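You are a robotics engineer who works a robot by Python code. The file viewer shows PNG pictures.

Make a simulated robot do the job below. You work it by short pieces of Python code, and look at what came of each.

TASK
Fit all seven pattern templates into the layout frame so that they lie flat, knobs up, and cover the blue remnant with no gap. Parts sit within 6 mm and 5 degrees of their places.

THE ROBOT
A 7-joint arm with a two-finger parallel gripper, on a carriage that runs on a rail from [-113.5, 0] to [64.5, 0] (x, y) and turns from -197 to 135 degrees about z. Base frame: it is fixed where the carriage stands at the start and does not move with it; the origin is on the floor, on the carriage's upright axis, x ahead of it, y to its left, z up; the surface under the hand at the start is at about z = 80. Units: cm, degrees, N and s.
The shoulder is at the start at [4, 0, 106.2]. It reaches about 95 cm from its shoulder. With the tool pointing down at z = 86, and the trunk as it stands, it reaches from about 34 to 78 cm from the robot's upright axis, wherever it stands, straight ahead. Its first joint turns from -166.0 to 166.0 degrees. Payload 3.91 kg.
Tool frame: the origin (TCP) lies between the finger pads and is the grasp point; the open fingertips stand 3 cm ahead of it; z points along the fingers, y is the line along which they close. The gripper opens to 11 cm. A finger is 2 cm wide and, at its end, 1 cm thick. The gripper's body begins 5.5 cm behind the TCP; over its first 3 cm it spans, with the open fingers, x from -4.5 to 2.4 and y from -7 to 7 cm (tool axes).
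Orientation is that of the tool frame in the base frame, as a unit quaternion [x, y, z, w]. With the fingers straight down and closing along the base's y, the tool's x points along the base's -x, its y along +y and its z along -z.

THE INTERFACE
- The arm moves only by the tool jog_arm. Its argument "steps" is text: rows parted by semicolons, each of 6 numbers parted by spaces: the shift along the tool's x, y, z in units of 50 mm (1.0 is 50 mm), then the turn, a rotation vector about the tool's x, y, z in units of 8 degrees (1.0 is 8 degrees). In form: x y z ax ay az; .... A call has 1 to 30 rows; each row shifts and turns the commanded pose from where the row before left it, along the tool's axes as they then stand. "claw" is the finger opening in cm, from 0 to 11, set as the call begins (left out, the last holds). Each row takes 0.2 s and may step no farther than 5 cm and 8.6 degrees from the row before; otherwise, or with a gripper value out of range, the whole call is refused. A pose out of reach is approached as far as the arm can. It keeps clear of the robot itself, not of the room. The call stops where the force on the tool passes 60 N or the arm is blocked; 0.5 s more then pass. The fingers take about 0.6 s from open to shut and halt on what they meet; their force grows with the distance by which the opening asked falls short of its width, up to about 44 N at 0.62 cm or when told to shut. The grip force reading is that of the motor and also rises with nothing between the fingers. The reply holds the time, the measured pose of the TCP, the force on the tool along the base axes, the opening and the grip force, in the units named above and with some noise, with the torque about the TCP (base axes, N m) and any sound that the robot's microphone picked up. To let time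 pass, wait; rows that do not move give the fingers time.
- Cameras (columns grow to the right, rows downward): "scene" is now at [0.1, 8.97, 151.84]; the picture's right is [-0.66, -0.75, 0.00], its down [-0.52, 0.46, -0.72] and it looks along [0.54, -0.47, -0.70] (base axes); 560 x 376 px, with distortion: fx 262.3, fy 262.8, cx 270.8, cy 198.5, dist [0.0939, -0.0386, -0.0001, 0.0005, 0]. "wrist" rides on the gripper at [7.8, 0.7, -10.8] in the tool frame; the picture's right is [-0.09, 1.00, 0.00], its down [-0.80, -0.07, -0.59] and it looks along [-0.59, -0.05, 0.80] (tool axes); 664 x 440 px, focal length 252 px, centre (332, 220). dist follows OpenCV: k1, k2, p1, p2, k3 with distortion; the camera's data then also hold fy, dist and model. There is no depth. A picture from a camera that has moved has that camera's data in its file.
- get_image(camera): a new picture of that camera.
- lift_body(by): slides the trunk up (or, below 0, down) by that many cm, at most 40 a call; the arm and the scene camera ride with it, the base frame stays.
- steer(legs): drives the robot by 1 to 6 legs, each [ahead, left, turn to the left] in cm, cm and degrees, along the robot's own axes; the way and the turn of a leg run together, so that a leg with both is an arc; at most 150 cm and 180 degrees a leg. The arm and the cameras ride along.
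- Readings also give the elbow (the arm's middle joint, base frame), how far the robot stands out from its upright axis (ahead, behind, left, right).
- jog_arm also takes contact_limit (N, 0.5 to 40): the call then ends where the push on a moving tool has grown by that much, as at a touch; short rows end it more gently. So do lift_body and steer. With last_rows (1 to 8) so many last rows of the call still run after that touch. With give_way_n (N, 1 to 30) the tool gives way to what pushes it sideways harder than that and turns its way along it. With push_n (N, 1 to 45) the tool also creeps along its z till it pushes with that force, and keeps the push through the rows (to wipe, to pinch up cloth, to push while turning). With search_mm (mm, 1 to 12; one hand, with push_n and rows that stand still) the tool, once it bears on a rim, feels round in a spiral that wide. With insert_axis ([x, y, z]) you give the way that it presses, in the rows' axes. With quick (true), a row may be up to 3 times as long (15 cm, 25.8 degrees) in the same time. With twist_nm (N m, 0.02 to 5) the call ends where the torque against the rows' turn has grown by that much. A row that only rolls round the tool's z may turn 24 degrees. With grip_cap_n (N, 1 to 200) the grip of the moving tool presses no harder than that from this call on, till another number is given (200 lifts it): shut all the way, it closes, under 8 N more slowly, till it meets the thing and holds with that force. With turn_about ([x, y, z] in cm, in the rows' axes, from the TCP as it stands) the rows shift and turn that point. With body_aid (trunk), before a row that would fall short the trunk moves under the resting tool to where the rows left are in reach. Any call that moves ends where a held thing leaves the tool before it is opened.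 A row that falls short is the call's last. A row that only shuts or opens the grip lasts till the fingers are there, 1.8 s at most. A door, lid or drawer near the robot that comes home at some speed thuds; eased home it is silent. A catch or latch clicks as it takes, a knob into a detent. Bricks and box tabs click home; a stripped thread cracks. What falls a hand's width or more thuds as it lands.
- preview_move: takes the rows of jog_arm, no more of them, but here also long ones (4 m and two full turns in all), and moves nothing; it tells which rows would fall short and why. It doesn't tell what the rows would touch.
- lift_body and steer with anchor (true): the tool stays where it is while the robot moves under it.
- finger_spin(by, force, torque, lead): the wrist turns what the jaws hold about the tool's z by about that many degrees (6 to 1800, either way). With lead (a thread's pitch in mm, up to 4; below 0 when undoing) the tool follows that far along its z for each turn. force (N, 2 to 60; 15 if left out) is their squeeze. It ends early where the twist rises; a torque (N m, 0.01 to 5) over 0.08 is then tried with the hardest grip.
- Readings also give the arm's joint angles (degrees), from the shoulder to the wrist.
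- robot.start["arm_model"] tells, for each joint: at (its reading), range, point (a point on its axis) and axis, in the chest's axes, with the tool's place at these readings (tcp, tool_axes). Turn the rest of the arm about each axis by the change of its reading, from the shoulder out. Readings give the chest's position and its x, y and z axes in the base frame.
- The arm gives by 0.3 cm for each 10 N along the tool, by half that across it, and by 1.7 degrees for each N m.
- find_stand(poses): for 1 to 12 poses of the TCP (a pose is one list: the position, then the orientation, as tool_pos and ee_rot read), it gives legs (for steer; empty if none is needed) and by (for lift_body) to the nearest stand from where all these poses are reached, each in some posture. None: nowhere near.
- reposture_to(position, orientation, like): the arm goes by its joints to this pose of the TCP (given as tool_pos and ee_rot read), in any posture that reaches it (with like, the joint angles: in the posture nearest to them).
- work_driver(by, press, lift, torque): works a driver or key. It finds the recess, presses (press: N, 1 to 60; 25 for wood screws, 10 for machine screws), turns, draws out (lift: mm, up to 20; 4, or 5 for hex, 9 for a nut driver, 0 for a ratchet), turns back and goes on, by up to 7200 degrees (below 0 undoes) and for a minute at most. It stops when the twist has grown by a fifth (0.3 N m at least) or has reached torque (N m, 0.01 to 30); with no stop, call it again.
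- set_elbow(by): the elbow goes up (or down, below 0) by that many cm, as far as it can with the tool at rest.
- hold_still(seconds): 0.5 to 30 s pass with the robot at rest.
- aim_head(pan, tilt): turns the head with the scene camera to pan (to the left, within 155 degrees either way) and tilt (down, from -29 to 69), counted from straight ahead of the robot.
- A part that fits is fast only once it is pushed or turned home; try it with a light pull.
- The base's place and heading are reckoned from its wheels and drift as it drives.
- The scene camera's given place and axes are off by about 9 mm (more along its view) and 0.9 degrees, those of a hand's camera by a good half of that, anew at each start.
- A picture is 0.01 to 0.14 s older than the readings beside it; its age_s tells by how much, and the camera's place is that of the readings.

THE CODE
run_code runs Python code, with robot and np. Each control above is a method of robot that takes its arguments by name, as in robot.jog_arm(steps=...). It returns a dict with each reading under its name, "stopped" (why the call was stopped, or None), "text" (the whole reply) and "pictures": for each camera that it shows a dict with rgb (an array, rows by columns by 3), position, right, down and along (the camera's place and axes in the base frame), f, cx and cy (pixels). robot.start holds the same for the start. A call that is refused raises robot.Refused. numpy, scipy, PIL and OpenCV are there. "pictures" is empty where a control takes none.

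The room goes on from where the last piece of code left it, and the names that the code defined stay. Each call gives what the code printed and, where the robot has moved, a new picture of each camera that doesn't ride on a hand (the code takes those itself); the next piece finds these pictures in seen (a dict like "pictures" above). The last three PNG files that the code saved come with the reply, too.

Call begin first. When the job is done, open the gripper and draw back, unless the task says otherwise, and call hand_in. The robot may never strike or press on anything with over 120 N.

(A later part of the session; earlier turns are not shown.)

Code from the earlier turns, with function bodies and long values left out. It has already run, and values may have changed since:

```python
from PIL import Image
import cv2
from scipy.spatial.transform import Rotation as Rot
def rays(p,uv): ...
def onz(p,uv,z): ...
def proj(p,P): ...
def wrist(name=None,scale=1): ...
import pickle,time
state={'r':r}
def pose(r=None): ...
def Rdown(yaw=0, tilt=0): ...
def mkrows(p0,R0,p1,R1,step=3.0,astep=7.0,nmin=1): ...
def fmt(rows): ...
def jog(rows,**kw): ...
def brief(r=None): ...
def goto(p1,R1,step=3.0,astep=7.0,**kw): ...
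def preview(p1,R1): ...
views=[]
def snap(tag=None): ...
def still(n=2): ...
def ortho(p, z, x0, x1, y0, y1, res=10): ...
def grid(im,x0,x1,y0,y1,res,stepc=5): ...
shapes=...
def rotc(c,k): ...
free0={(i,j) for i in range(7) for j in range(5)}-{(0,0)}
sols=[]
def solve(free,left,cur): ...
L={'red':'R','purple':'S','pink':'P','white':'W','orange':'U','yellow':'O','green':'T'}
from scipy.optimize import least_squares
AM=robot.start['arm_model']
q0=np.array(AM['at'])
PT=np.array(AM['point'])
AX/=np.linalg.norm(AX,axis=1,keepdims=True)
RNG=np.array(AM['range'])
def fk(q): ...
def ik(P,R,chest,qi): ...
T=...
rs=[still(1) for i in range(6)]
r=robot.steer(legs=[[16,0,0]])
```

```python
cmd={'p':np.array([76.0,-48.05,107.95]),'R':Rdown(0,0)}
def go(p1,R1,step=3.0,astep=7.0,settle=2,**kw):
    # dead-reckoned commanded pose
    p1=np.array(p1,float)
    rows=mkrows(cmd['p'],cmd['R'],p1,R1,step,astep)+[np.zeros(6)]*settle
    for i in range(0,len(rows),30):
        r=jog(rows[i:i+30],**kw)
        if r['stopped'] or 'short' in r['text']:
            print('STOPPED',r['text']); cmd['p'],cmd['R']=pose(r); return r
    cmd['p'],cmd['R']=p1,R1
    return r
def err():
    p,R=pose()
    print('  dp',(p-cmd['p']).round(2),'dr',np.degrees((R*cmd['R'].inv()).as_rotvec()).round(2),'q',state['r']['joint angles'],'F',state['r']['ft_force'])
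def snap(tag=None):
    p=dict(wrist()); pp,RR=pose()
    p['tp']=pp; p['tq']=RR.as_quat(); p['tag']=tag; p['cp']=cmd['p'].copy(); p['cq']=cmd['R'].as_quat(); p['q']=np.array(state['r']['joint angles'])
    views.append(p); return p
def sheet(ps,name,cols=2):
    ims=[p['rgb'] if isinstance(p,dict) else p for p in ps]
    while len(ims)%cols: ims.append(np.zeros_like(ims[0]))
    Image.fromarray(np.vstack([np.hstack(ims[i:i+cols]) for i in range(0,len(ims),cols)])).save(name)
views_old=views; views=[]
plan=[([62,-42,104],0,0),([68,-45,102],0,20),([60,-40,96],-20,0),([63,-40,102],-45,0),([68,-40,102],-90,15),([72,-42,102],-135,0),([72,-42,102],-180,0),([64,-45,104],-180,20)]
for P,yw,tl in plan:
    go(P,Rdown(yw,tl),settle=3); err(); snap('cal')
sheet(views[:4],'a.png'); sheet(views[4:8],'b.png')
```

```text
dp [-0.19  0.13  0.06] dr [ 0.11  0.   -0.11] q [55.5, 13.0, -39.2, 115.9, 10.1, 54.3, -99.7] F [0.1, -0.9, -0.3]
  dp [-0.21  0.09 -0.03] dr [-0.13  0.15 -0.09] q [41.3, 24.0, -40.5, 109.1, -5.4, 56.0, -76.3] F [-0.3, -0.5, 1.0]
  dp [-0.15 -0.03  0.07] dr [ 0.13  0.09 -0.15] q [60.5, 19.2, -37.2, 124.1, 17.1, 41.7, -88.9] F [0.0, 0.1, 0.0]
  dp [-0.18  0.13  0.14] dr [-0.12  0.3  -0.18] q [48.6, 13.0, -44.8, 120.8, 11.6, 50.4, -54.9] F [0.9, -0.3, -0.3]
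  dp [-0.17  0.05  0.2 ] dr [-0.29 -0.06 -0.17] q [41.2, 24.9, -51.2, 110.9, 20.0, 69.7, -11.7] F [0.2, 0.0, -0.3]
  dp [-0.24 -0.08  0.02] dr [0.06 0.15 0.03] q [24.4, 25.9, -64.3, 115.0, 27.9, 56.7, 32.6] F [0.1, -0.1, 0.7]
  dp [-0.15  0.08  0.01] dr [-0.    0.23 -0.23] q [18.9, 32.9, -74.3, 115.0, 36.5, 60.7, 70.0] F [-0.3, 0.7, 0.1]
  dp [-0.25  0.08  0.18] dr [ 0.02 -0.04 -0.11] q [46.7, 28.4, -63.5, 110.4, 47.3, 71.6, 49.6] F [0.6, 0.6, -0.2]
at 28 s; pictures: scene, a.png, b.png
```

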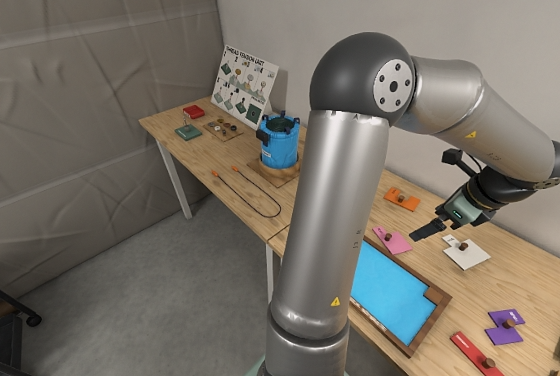

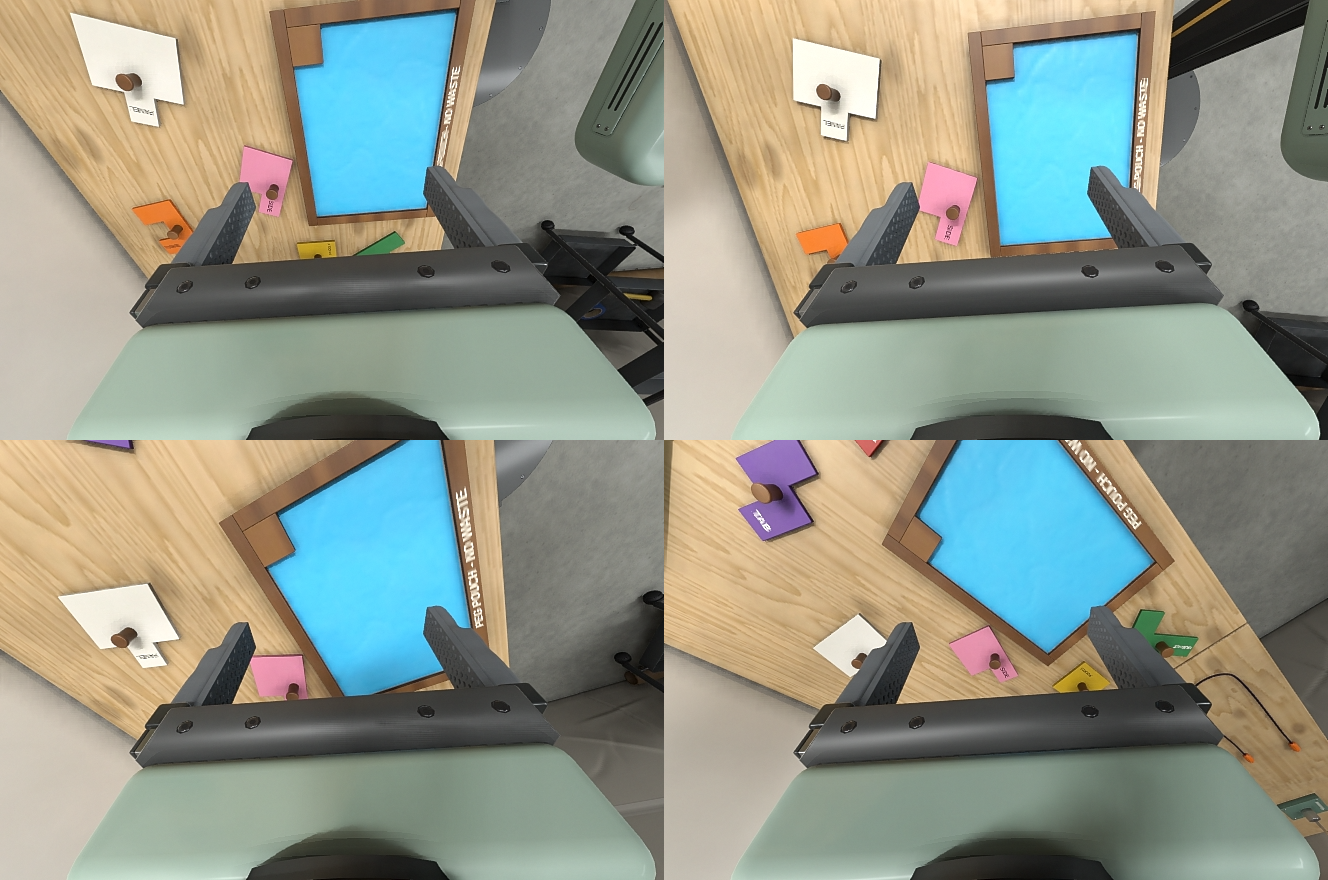

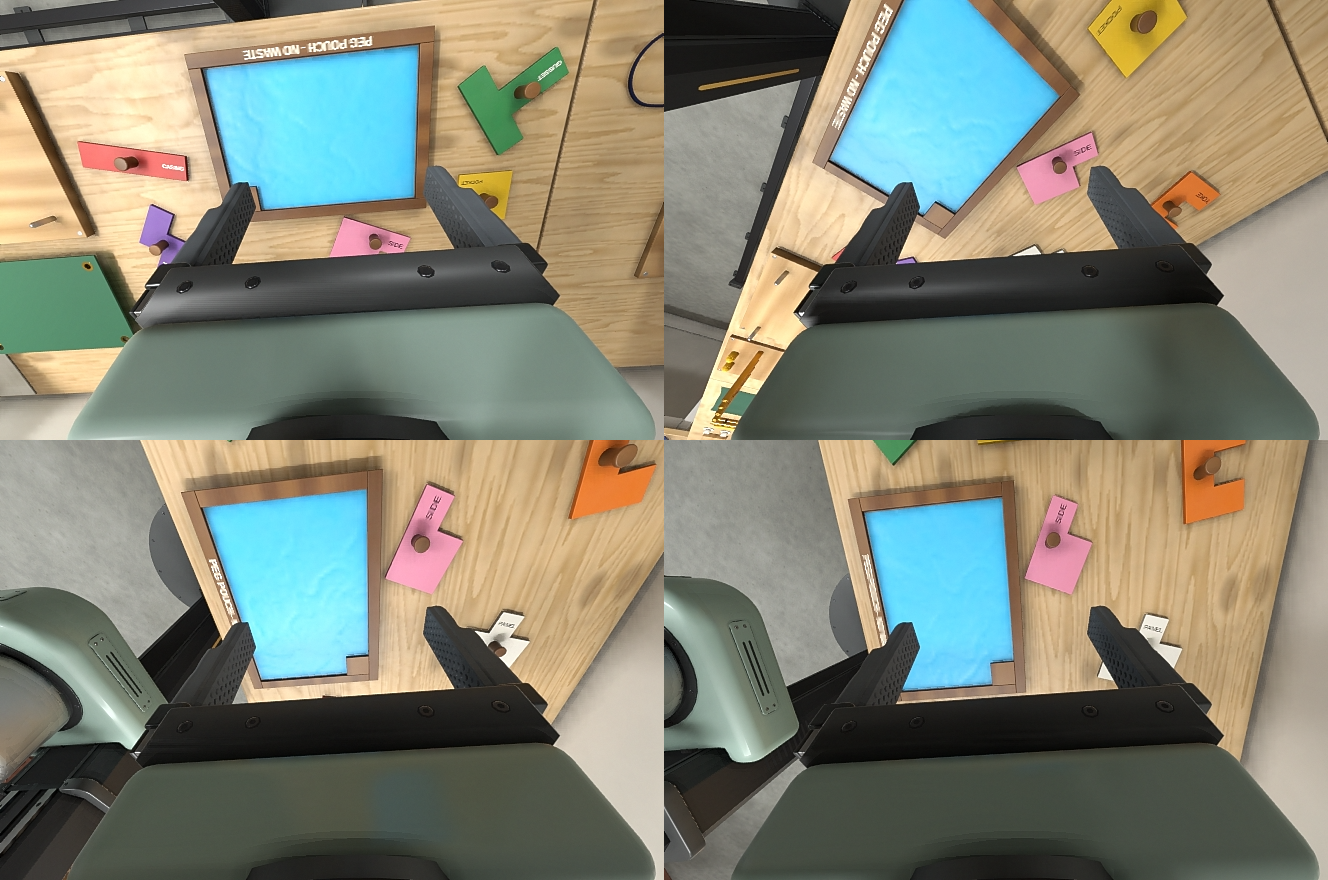

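```python
def crop(p,u0,v0,u1,v1,s,name=None):
    a=p['rgb'] if isinstance(p,dict) else p
    im=Image.fromarray(a[v0:v1,u0:u1]).resize((int((u1-u0)*s),int((v1-v0)*s)),Image.BICUBIC)
    if name: im.save(name)
    return im
crop(views[3],60,0,340,180,5,'a.png')
crop(views[6],300,10,500,170,6,'b.png')
for v in views:
    Rt=Rot.from_quat(v['tq']); Rc=Rot.from_matrix(np.stack([v['right'],v['down'],v['along']],1))
    Rt2=Rot.from_quat(v['cq'])
    print(Rt.inv().apply(v['position']-v['tp']).round(2),np.degrees((Rt.inv()*Rc).as_rotvec()).round(2),'|',Rt2.inv().apply(v['position']-v['cp']).round(2),np.degrees((Rt2.inv()*Rc).as_rotvec()).round(2),v['f'])
```

```text
[  7.87   0.78 -10.9 ] [-27.47 -30.26  91.48] | [  8.06   0.9  -10.96] [-27.53 -30.21  91.63] 252.2
[  7.76   0.67 -10.93] [-27.71 -30.    91.6 ] | [  7.92   0.8  -10.85] [-27.49 -30.    91.72] 252.2
[  7.84   0.62 -10.81] [-27.69 -30.14  91.35] | [  7.95   0.55 -10.9 ] [-27.63 -30.02  91.55] 252.2
[  7.71   0.56 -10.72] [-27.64 -30.02  91.46] | [  7.91   0.61 -10.87] [-27.27 -30.21  91.55] 252.2
[  7.61   0.63 -10.73] [-27.52 -30.02  91.52] | [  7.76   0.46 -10.87] [-27.8  -30.21  91.64] 252.2
[  7.91   0.64 -10.89] [-27.55 -30.04  91.57] | [  7.69   0.55 -10.9 ] [-27.49 -30.19  91.49] 252.2
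[  7.67   0.75 -10.96] [-27.58 -30.12  91.41] | [  7.56   0.7  -10.94] [-27.72 -30.36  91.59] 252.2
[  7.75   0.72 -10.78] [-27.65 -30.14  91.5 ] | [  7.57   0.65 -11.04] [-27.61 -30.14  91.62] 252.2
at 28 s; pictures: a.png, b.png
```

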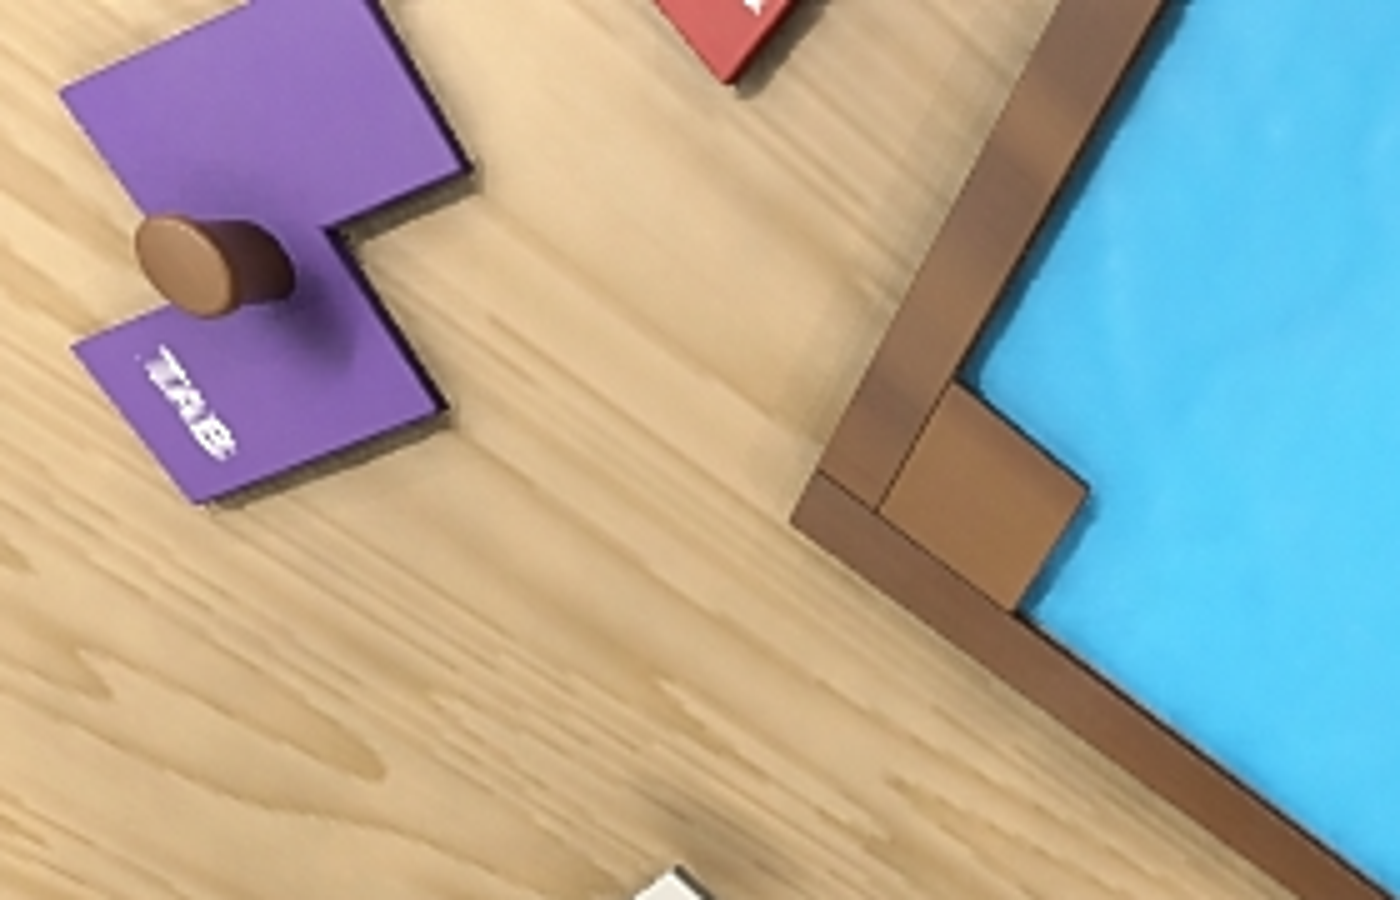

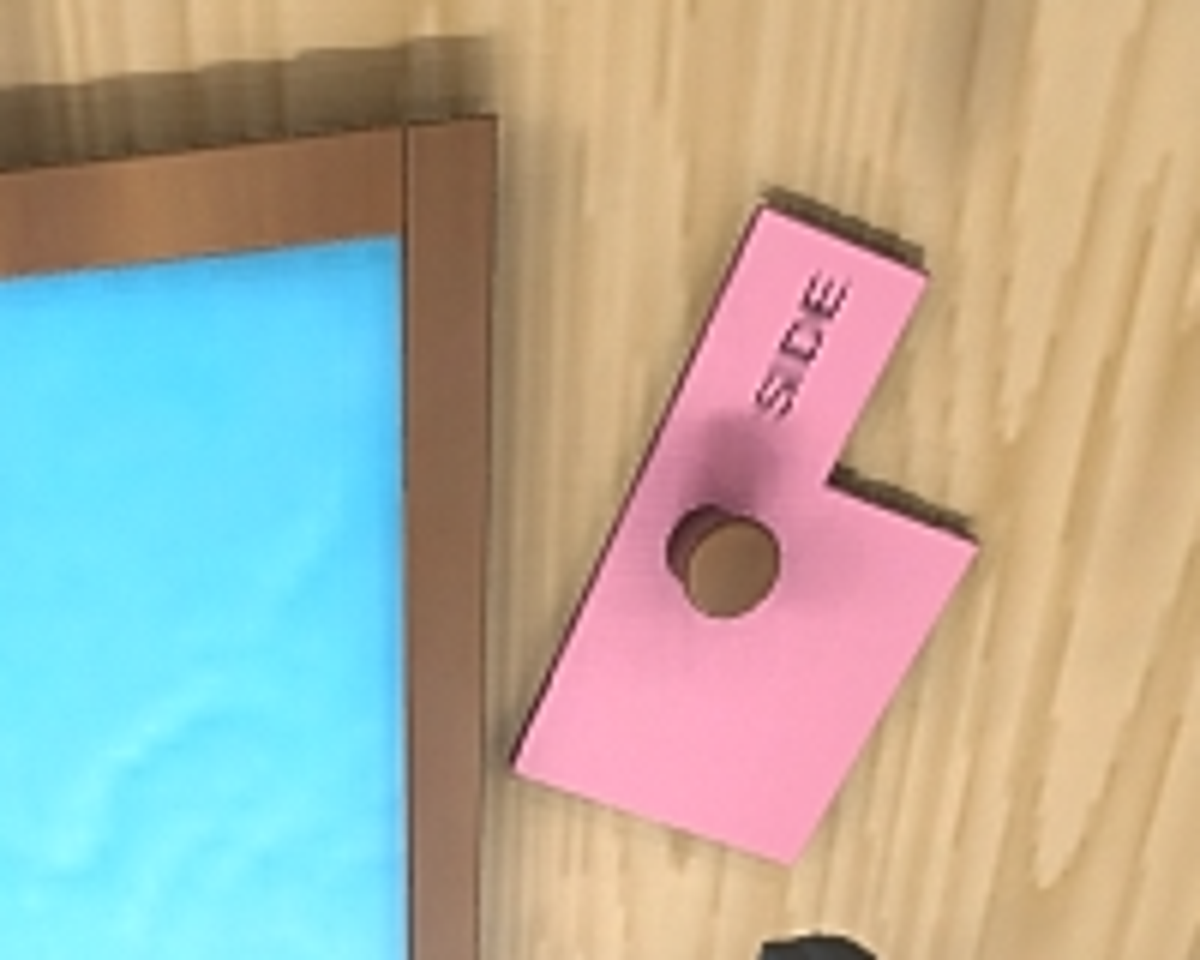

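```python
from scipy.ndimage import map_coordinates
def outline(cells):
    E={}
    cs=set(cells)
    for x,y in cs:
        if (x,y-1) not in cs: E[(x,y)]=(x+1,y)
        if (x+1,y) not in cs: E[(x+1,y)]=(x+1,y+1)
        if (x,y+1) not in cs: E[(x+1,y+1)]=(x,y+1)
        if (x-1,y) not in cs: E[(x,y+1)]=(x,y)
    s=min(E); P=[s]
    while E[P[-1]]!=s: P.append(E[P[-1]])
    P=np.array(P,float); n=len(P)
    keep=[i for i in range(n) if abs(np.cross(np.r_[P[i]-P[i-1],0],np.r_[P[(i+1)%n]-P[i],0])[2])>0]
    P=P[keep]
    d1=P-np.roll(P,1,0); d1/=np.linalg.norm(d1,axis=1,keepdims=True); d2=np.roll(d1,-1,0)
    inn=np.stack([-d1[:,1],d1[:,0]],1)+np.stack([-d2[:,1],d2[:,0]],1)
    return P,inn
OUT={n:outline(c) for n,c in shapes.items()}
KN={'red':(2,.5),'purple':(1,1.5),'pink':(1.5,1.5),'white':(1.5,1.5),'orange':(1.5,1.5),'yellow':(1,1),'green':(1.5,1.5)}
def R2(a):
    a=np.radians(a); return np.array([[np.cos(a),-np.sin(a)],[np.sin(a),np.cos(a)]])
def ppoly(n,x,y,a,z,c,g):
    P,inn=OUT[n]
    Q=((P-KN[n])*c+inn*g)@R2(a).T+[x,y]
    return np.c_[Q,np.full(len(Q),z)]
def fpolys(F):
    x,y,a,z,W,H,rim,bx,by=F
    o=np.array([[-W/2-rim,-H/2-rim],[W/2+rim,-H/2-rim],[W/2+rim,H/2+rim],[-W/2-rim,H/2+rim]])
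    i=np.array([[-W/2+bx,-H/2],[W/2,-H/2],[W/2,H/2],[-W/2,H/2],[-W/2,-H/2+by],[-W/2+bx,-H/2+by]])[::-1]
    return [np.c_[q@R2(a).T+[x,y],np.full(len(q),z)] for q in (o,i)]
def corr(p,H):
    Rm=np.stack([p['right'],p['down'],p['along']],1)
    U,_,Vt=np.linalg.svd(Rm); Rm=U@Vt
    q=dict(p); q['position']=p['position']+Rm@H[:3]
    Rn=Rm@Rot.from_rotvec(np.radians(H[3:6])).as_matrix()
    q['right'],q['down'],q['along']=Rn.T
    q['f']=p['f']+H[6]; q['cx']=331.5+H[7]; q['cy']=219.5+H[8]
    return q
def handmask(open_=True):
    m=np.zeros((440,664),np.uint8)
    cv2.fillPoly(m,[np.array([(60,440),(125,322),(145,265),(172,258),(205,205),(232,178),(252,178),(260,208),(240,260),(450,245),(420,195),(424,162),(442,162),(478,185),(520,240),(548,245),(565,300),(664,420),(664,440)])],1)
    return m
HM=handmask()
def edgepts(p,poly,rng=4,mask=None,excl=None,sp=2.5,ins=2.0,minc=25,margin=3):
    # polygon has material on its left (ccw from above). returns (edge idx, uv)
    img=p['rgb'].astype(float); out=[]
    uv=proj(p,poly); n=len(poly)
    if ((poly-p['position'])@p['along']).min()<2: return out
    for i in range(n):
        a,b=uv[i],uv[(i+1)%n]; Ld=np.linalg.norm(b-a)
        if Ld<2*margin+2: continue
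        d=(b-a)/Ld; nr=np.array([-d[1],d[0]])
        A,Bq=poly[i],poly[(i+1)%n]; e=Bq-A; o3=np.array([e[1],-e[0],0]); o3/=np.linalg.norm(o3)
        if (proj(p,(A+Bq)/2+o3*0.1)[0]-proj(p,(A+Bq)/2)[0])@nr<0: nr=-nr
        ts=np.arange(-rng-ins,rng+2.5,0.25)
        for s in np.arange(margin,Ld-margin,sp):
            c=a+d*s; Q=c+ts[:,None]*nr
            if Q[:,0].min()<1 or Q[:,0].max()>662 or Q[:,1].min()<1 or Q[:,1].max()>438: continue
            qi=np.round(Q).astype(int)
            if mask is not None and mask[qi[:,1],qi[:,0]].any(): continue
            pr=np.stack([map_coordinates(img[...,k],[Q[:,1],Q[:,0]],order=1) for k in range(3)],1)
            gr=np.linalg.norm(pr[4:]-pr[:-4],axis=1); tg=ts[2:-2]
            ok=(np.abs(tg)<=rng)
            if gr[ok].max()<minc: continue
            th=max(minc,0.5*gr[ok].max())
            cand=[j for j in range(1,len(gr)-1) if ok[j] and gr[j]>=th and gr[j]>=gr[j-1] and gr[j]>=gr[j+1]]
            if not cand: continue
            j=cand[0]; lo=max(0,j-4); hi=min(len(gr),j+5)
            w_=np.clip(gr[lo:hi]-0.6*gr[j],0,None)
            out.append((i,c+nr*(w_@tg[lo:hi]/w_.sum())))
    return out
def eres(p,poly,idx,uvs):
    uv=proj(p,poly); a=uv[idx]; b=uv[(idx+1)%len(poly)]
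    d=b-a; d/=np.linalg.norm(d,axis=1,keepdims=True)
    return (uvs-a)[:,0]*d[:,1]-(uvs-a)[:,1]*d[:,0]
def overlay(p,polys,s=2,pts=None,box=None):
    u0,v0,u1,v1=box or (0,0,664,300)
    im=np.array(crop(p,u0,v0,u1,v1,s))
    for P in polys:
        if ((P-p['position'])@p['along']).min()<2: continue
        uv=((proj(p,P)+0.5-[u0,v0])*s-0.5)
        cv2.polylines(im,[np.round(uv*16).astype(np.int32)],True,(255,0,255),1,cv2.LINE_AA,4)
    if pts is not None:
        for q in pts:
            q=(np.array(q)+0.5-[u0,v0])*s-0.5
            cv2.circle(im,tuple(int(x) for x in np.round(q*16)),16,(0,255,0),-1,cv2.LINE_AA,4)
    return im
H=np.zeros(9)
sheet([np.array(grid(ortho(views[i],80.5,30,100,-80,-22,9),30,100,-80,-22,9)) for i in (1,3,4,7)],'a.png')
```

```text
at 28 s; pictures: a.png
```

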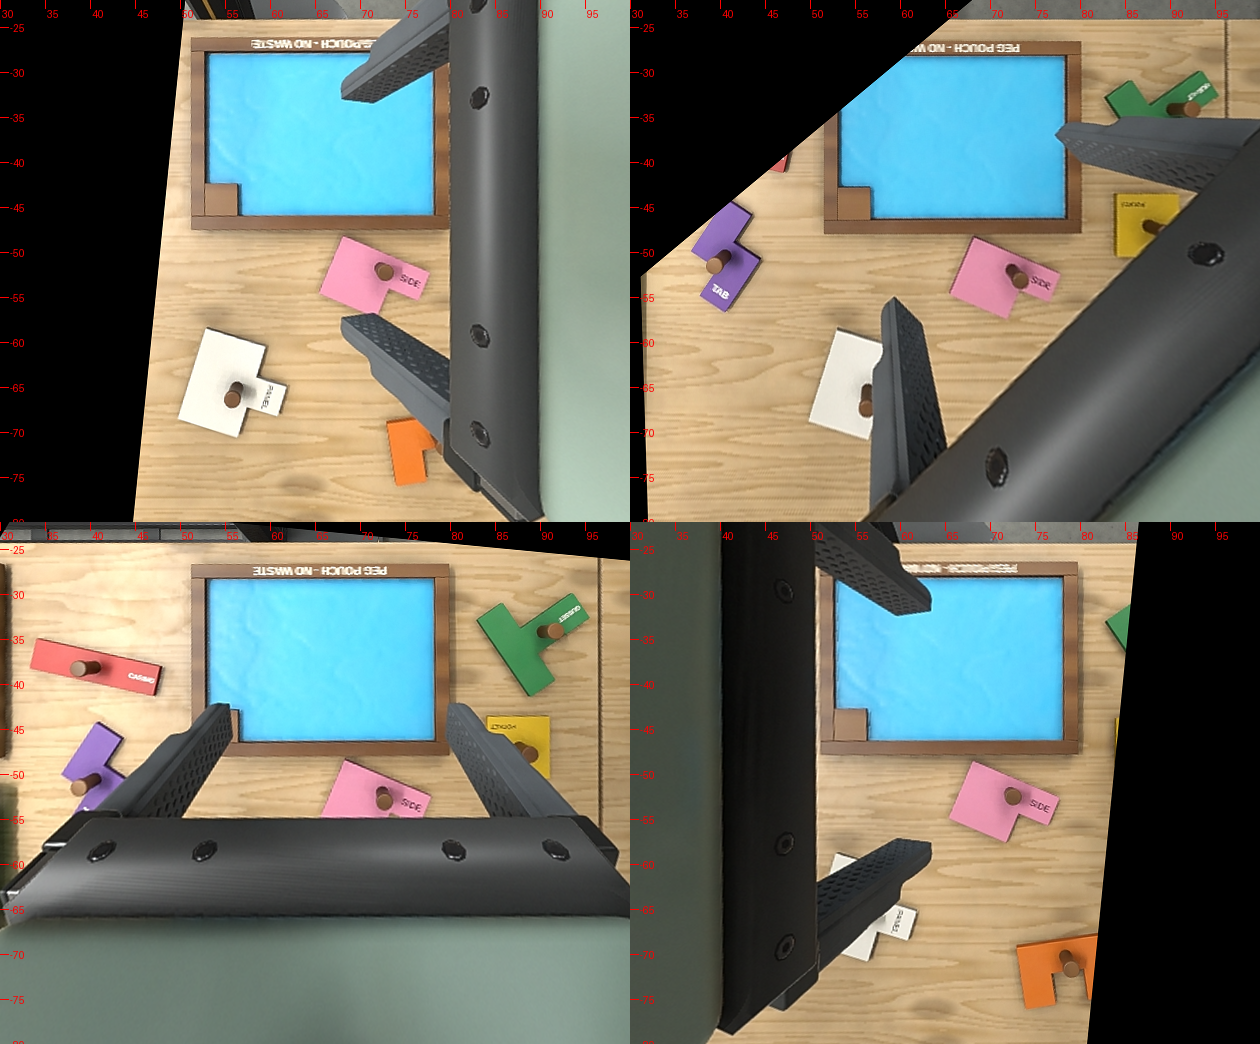

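```python
names=list(shapes)
PP={'red':[40.6,-37.9,-13],'purple':[40.2,-50.2,-31],'pink':[72.0,-52.2,-22],'white':[56.3,-65.2,-16.5],'orange':[78.4,-70.3,8],'yellow':[87.6,-47.0,0],'green':[90.0,-34.5,35]}
G=dict(z=80.5,c=3.6,g=0.1)
F=np.array([65.4,-37.1,0,81.0,25.2,18.0,1.5,3.6,3.6])
def knobmask(p,poses,z,r=1.15,h=3.0):
    m=np.zeros((440,664),np.uint8); t=np.linspace(0,2*np.pi,16)
    for n,(x,y,a) in poses.items():
        P=np.vstack([np.c_[x+r*np.cos(t),y+r*np.sin(t),np.full(16,zz)] for zz in (z,z+h)])
        if ((P-p['position'])@p['along']).min()<2: continue
        cv2.fillConvexPoly(m,cv2.convexHull(np.round(proj(p,P)).astype(np.int32)),1)
    return m
def pack(): return np.r_[H,F,G['z'],G['c'],G['g'],np.concatenate([PP[n] for n in names])]
def unpack(x):
    return x[:9],x[9:18],dict(z=x[18],c=x[19],g=x[20]),{n:list(x[21+3*i:24+3*i]) for i,n in enumerate(names)}
def allpolys(F,G,PP): return fpolys(F)+[ppoly(n,*PP[n],G['z'],G['c'],G['g']) for n in names]
def bundle(vs,rngs=(5,4,2.5,2)):
    global H,F,G,PP
    for rng in rngs:
        obs=[]; polys=allpolys(F,G,PP)
        for vi,v in enumerate(vs):
            p=corr(v,H); m=HM|knobmask(p,PP,G['z'])
            for k,P in enumerate(polys):
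                e=edgepts(p,P,rng,m)
                if len(e)>3: obs.append((vi,k,np.array([a for a,b in e]),np.array([b for a,b in e])))
        def f(x):
            H_,F_,G_,PP_=unpack(x); polys=allpolys(F_,G_,PP_); ps=[corr(v,H_) for v in vs]
            return np.concatenate([eres(ps[vi],polys[k],idx,uv) for vi,k,idx,uv in obs]+[H_/np.array([.5,.5,.5,.6,.6,.6,1,1,1])])
        s=least_squares(f,pack(),loss='soft_l1' if rng>2.5 else 'cauchy',f_scale=0.4,x_scale='jac',max_nfev=25)
        H,F,G,PP=unpack(s.x); print(rng,len(s.fun),np.median(np.abs(s.fun)).round(3))
    print('H',H.round(3));print('F',F.round(3));print({k:round(v,3) for k,v in G.items()});print({n:np.round(v,2).tolist() for n,v in PP.items()})
    for vi in range(len(vs)):
        p=corr(vs[vi],H); polys=allpolys(F,G,PP)
        print(vi,np.median(np.abs(np.concatenate([eres(p,polys[k],idx,uv) for v_,k,idx,uv in obs if v_==vi]))).round(2),end='; ')
    return obs
t0=time.time(); obs=bundle(views); print(time.time()-t0)
sheet([overlay(corr(views[i],H),allpolys(F,G,PP),2) for i in (1,4)],'a.png',1)
sheet([overlay(corr(views[i],H),allpolys(F,G,PP),2) for i in (3,6)],'b.png',1)
```

```text
5 5305 0.382
4 5374 0.371
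2.5 5487 0.315
2 5531 0.311
H [-0.366  0.086 -0.24  -0.178  0.354 -0.064  0.553  0.573  1.827]
F [ 65.387 -37.168   0.384  81.424  25.017  17.858   1.503   3.527   3.587]
{'z': np.float64(80.441), 'c': np.float64(3.571), 'g': np.float64(0.085)}
{'red': [40.24, -38.14, -12.65], 'purple': [40.34, -50.57, -33.54], 'pink': [72.27, -51.97, -22.75], 'white': [56.26, -65.35, -16.96], 'orange': [78.5, -70.16, 8.75], 'yellow': [87.63, -47.04, 0.36], 'green': [90.24, -33.97, 34.75]}
0 0.4; 1 0.39; 2 0.22; 3 0.29; 4 0.33; 5 0.37; 6 0.26; 7 0.3; 8.613642454147339
at 28 s; pictures: a.png, b.png
```

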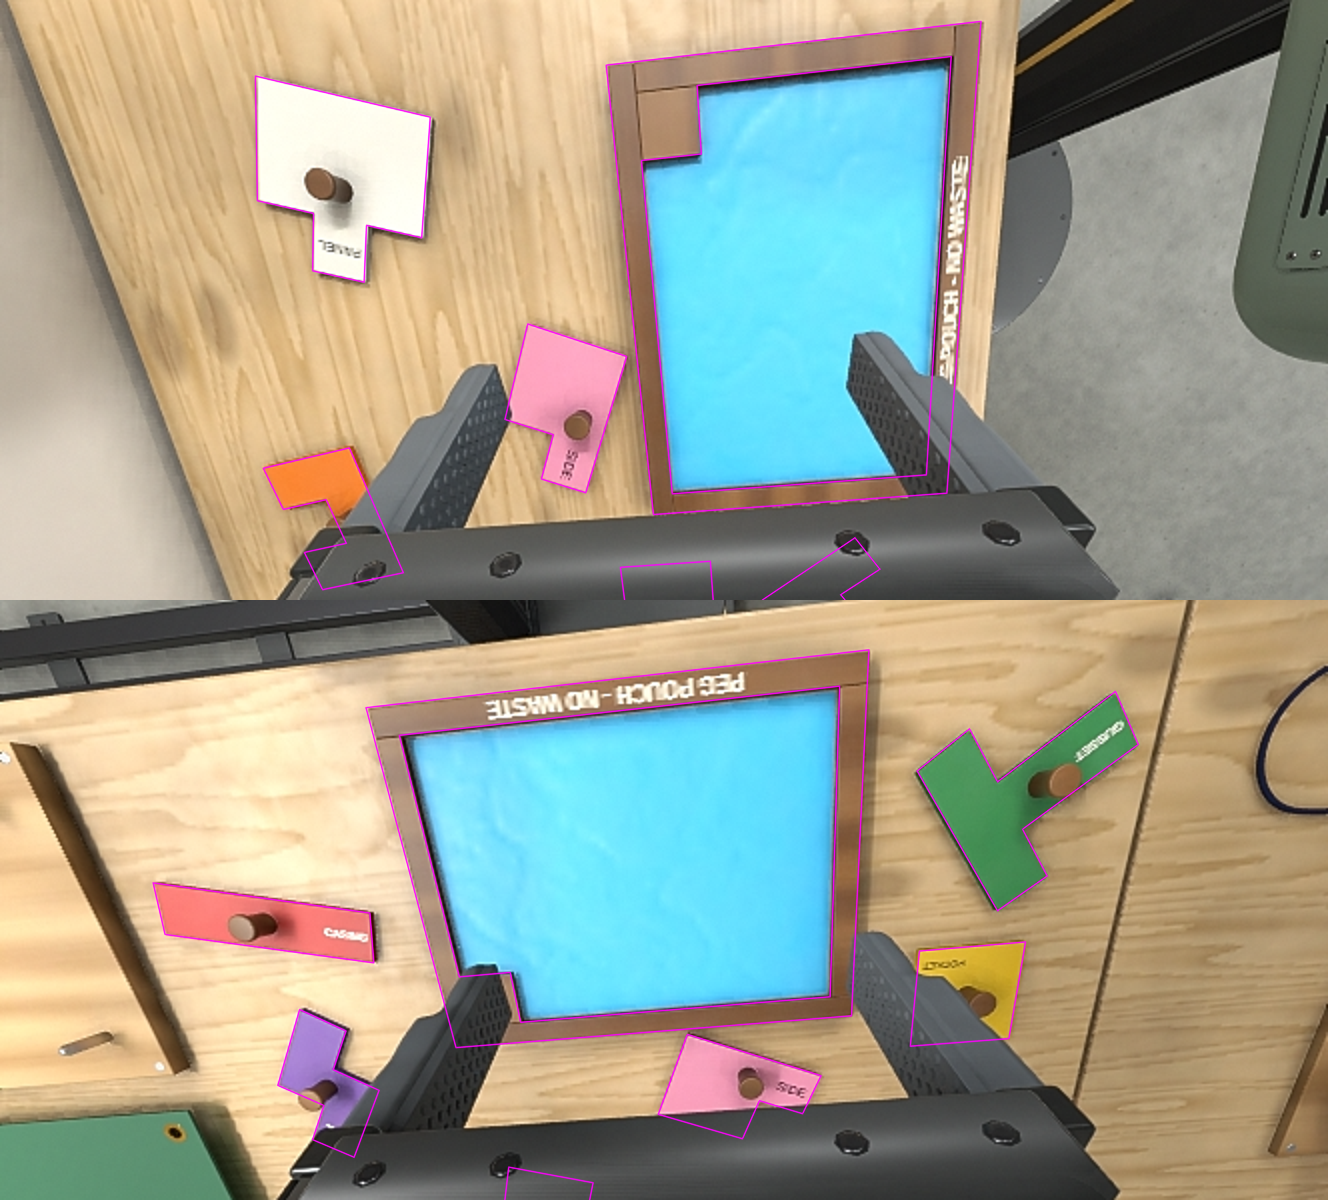

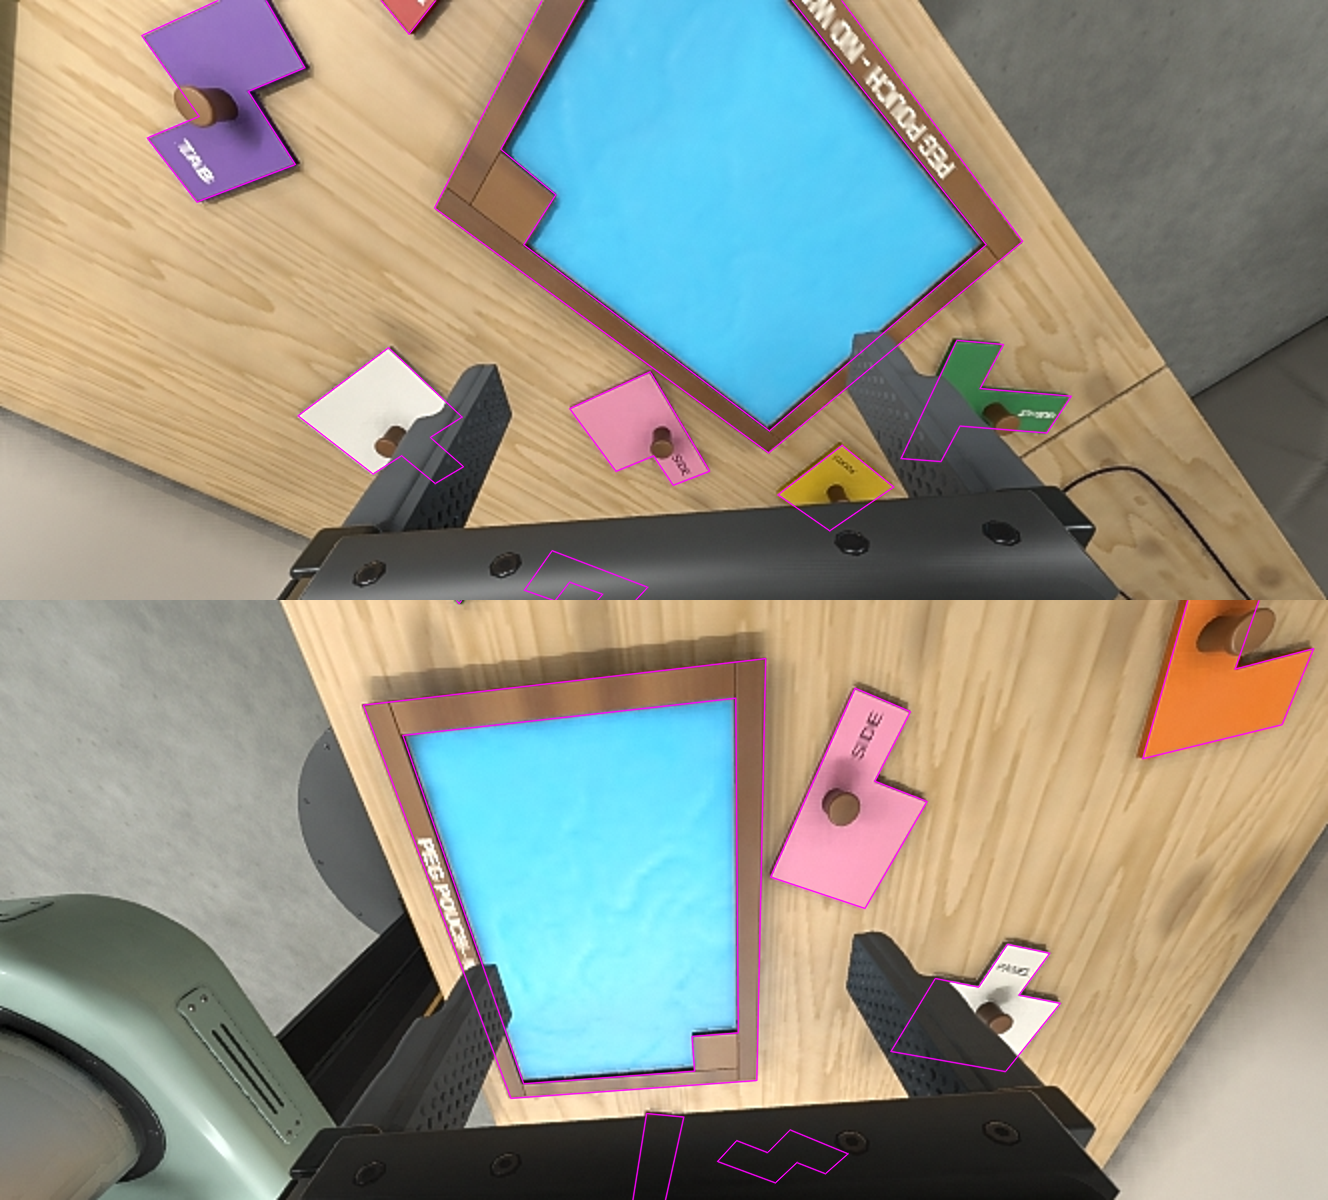

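```python
def camR(p): return Rot.from_matrix(np.stack([p['right'],p['down'],p['along']],1))
def setcam(p,pos,R):
    q=dict(p); q['position']=np.array(pos); q['right'],q['down'],q['along']=R.as_matrix().T; return q
def nudge(p,d):
    return setcam(p,p['position']+d[:3],Rot.from_rotvec(np.radians(d[3:6]))*camR(p))
polys=allpolys(F,G,PP)
for vi,v in enumerate(views):
    p=corr(v,H)
    f=lambda d: np.concatenate([eres(nudge(p,d),polys[k],idx,uv) for v_,k,idx,uv in obs if v_==vi])
    s=least_squares(f,np.zeros(6),loss='cauchy',f_scale=0.3)
    q=nudge(p,s.x); Rc=Rot.from_quat(v['cq'])
    print(vi,s.x.round(2),np.median(np.abs(s.fun)).round(2),'| in cmd',Rc.inv().apply(q['position']-v['cp']-[-.19,.06,.08]).round(2),np.degrees((Rc.inv()*camR(q)).as_rotvec()).round(2))
```

```text
0 [-0.08  0.03 -0.14 -0.1  -0.2  -0.02] 0.24 | in cmd [  8.06   0.51 -10.98] [-28.01 -30.33  91.37]
1 [ 0.09  0.09 -0.09 -0.24  0.17  0.08] 0.25 | in cmd [  7.7    0.47 -11.03] [-27.54 -29.96  91.47]
2 [ 0.02  0.03 -0.   -0.01  0.   -0.05] 0.18 | in cmd [  7.85   0.22 -11.06] [-28.   -29.93  91.38]
3 [-0.1  -0.04 -0.01  0.08 -0.11  0.06] 0.21 | in cmd [  7.88   0.24 -11.03] [-27.79 -30.    91.32]
4 [-0.01 -0.16  0.03  0.29  0.03  0.01] 0.25 | in cmd [  7.64   0.29 -11.12] [-27.93 -29.91  91.47]
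5 [-0.08 -0.12  0.02  0.22 -0.05  0.02] 0.18 | in cmd [  7.75   0.4  -11.08] [-27.64 -30.02  91.25]
6 [ 0.11 -0.05 -0.1  -0.05  0.18 -0.04] 0.18 | in cmd [  7.97   0.45 -11.  ] [-28.29 -30.37  91.41]
7 [-0.06 -0.08 -0.03  0.07 -0.07  0.01] 0.24 | in cmd [  7.76   0.43 -11.13] [-27.89 -30.03  91.42]
at 28 s; pictures: none, as the robot has not moved
```

```python
cmd['p']=cmd['p']+[-.19,.06,.08]
go([62,-48,102],Rdown(-90,0),settle=0)
go([46,-52,96],Rdown(-60,0),settle=3); err(); snap('cal')
go([40.34,-50.57,92],Rdown(-34,0),settle=3); err(); snap('cal')
go([40.34,-50.57,88],Rdown(-34,0),settle=3); err(); snap('cal')
def cyl(x,y,z,r,n=24):
    t=np.linspace(0,2*np.pi,n,endpoint=False); return np.c_[x+r*np.cos(t),y+r*np.sin(t),np.full(n,z)]
x,y,_=PP['purple']
ex=[cyl(x,y,80.44,.8),cyl(x,y,80.44+2.5,.8)]
sheet([overlay(corr(v,H),allpolys(F,G,PP)+ex,2) for v in views[-3:-1]],'a.png',1)
Image.fromarray(overlay(corr(views[-1],H),allpolys(F,G,PP)+ex,4,box=(200,50,500,280))).save('b.png')
```

```text
dp [-0.08  0.03  0.01] dr [-0.16 -0.04 -0.16] q [80.5, 38.5, -37.8, 95.5, 27.6, 55.5, -67.9] F [0.2, -0.2, 0.2]
  dp [-0.16  0.02  0.04] dr [ 0.11 -0.03 -0.19] q [92.4, 40.8, -29.6, 95.2, 24.7, 50.7, -97.7] F [0.2, -0.3, -0.1]
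  dp [-0.12  0.11  0.  ] dr [ 0.11 -0.03 -0.33] q [93.8, 44.2, -27.5, 96.3, 26.6, 46.2, -99.1] F [-0.4, 0.2, -0.2]
at 36 s; pictures: scene, a.png, b.png
```

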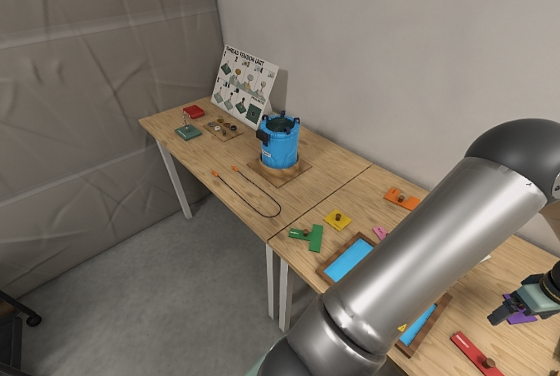

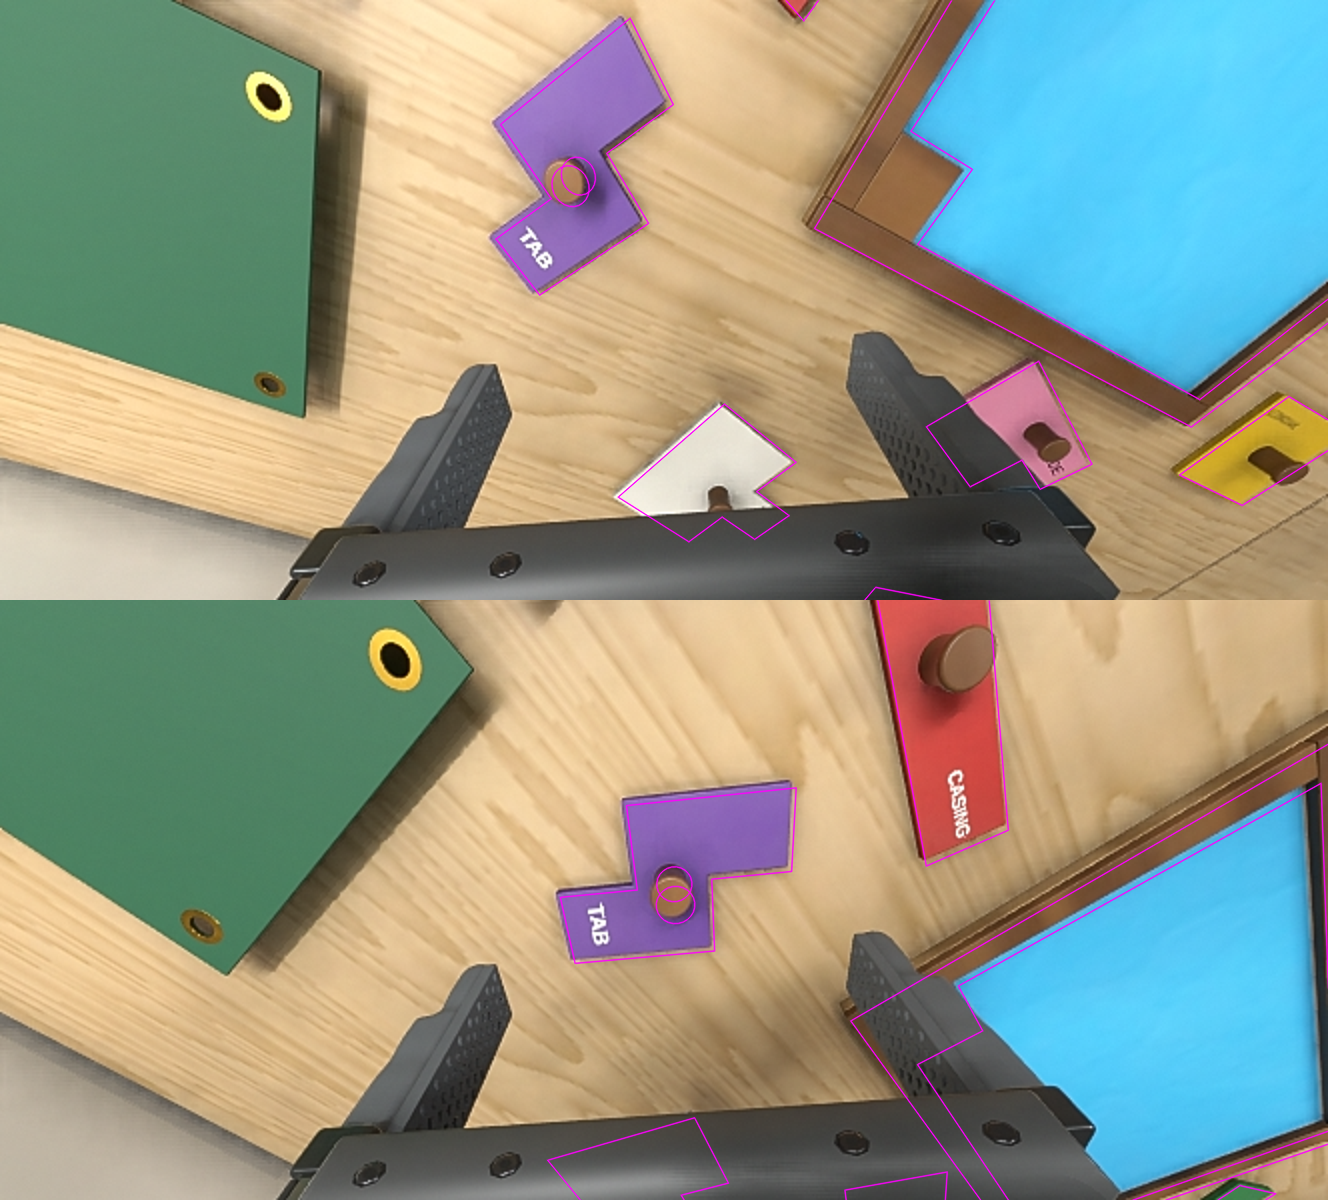

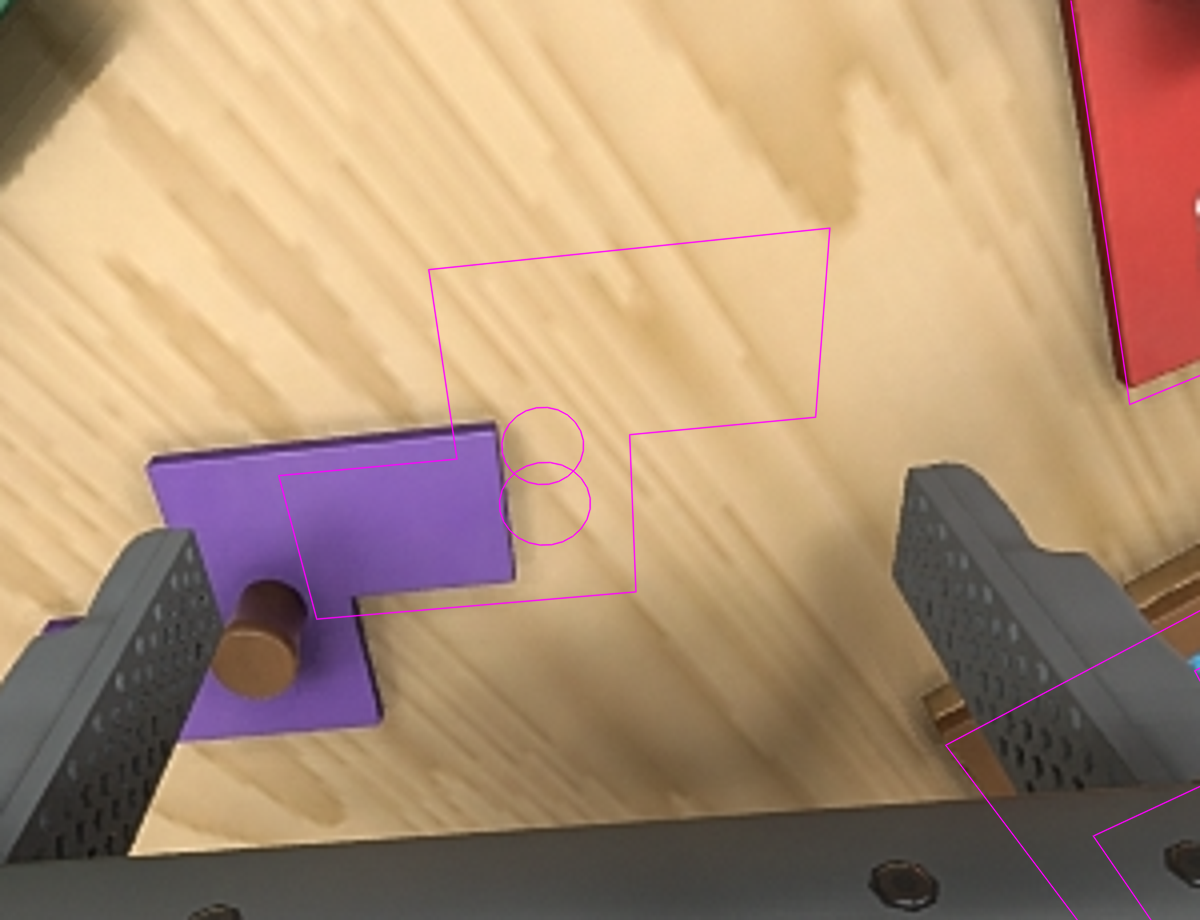

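```python
print(state['r']['text'])
p=snap('chk')
go([42,-52,98],Rdown(-34,0),settle=3); err(); p2=snap('chk')
sheet([overlay(corr(v,H),allpolys(F,G,PP),2) for v in (p,p2)],'a.png',1)
```

```text
time_s: 35.7
tool_pos: [40.22, -50.46, 88.0]
ee_rot: [0.295, 0.955, 0.001, 0.0]
ft_force: [-0.4, 0.2, -0.2]
mean force: [-0.32, 0.07, 0.05]
moment: [0.0, 0.0, 0.0]
gripper_width: 10.98
finger_force: 0.1
joint angles: [93.8, 44.2, -27.5, 96.3, 26.6, 46.2, -99.1]
elbow: [58.31, -29.01, 130.98]
joints allow a turn about the tool's z of: [300.0, -110.0]
trunk travel left (down, up): [-50.6, 8.4]
robot x, y, heading: [58.02, -0.14, 0.0]
stands out: [27.5, 192.5, 23.2, 56.8]
chest position: [57.99, 0.01, 106.06]
chest axes: [[1.0, 0.0016, 0.0], [-0.0016, 1.0, 0.0], [0.0, 0.0, 1.0]]
head pan, tilt: [-41.3, 44.1]
  dp [0.03 0.07 0.06] dr [ 0.11 -0.03 -0.33] q [88.7, 36.9, -32.3, 91.6, 22.3, 58.1, -93.4] F [-0.7, 0.8, -0.3]
at 37 s; pictures: scene, a.png
```

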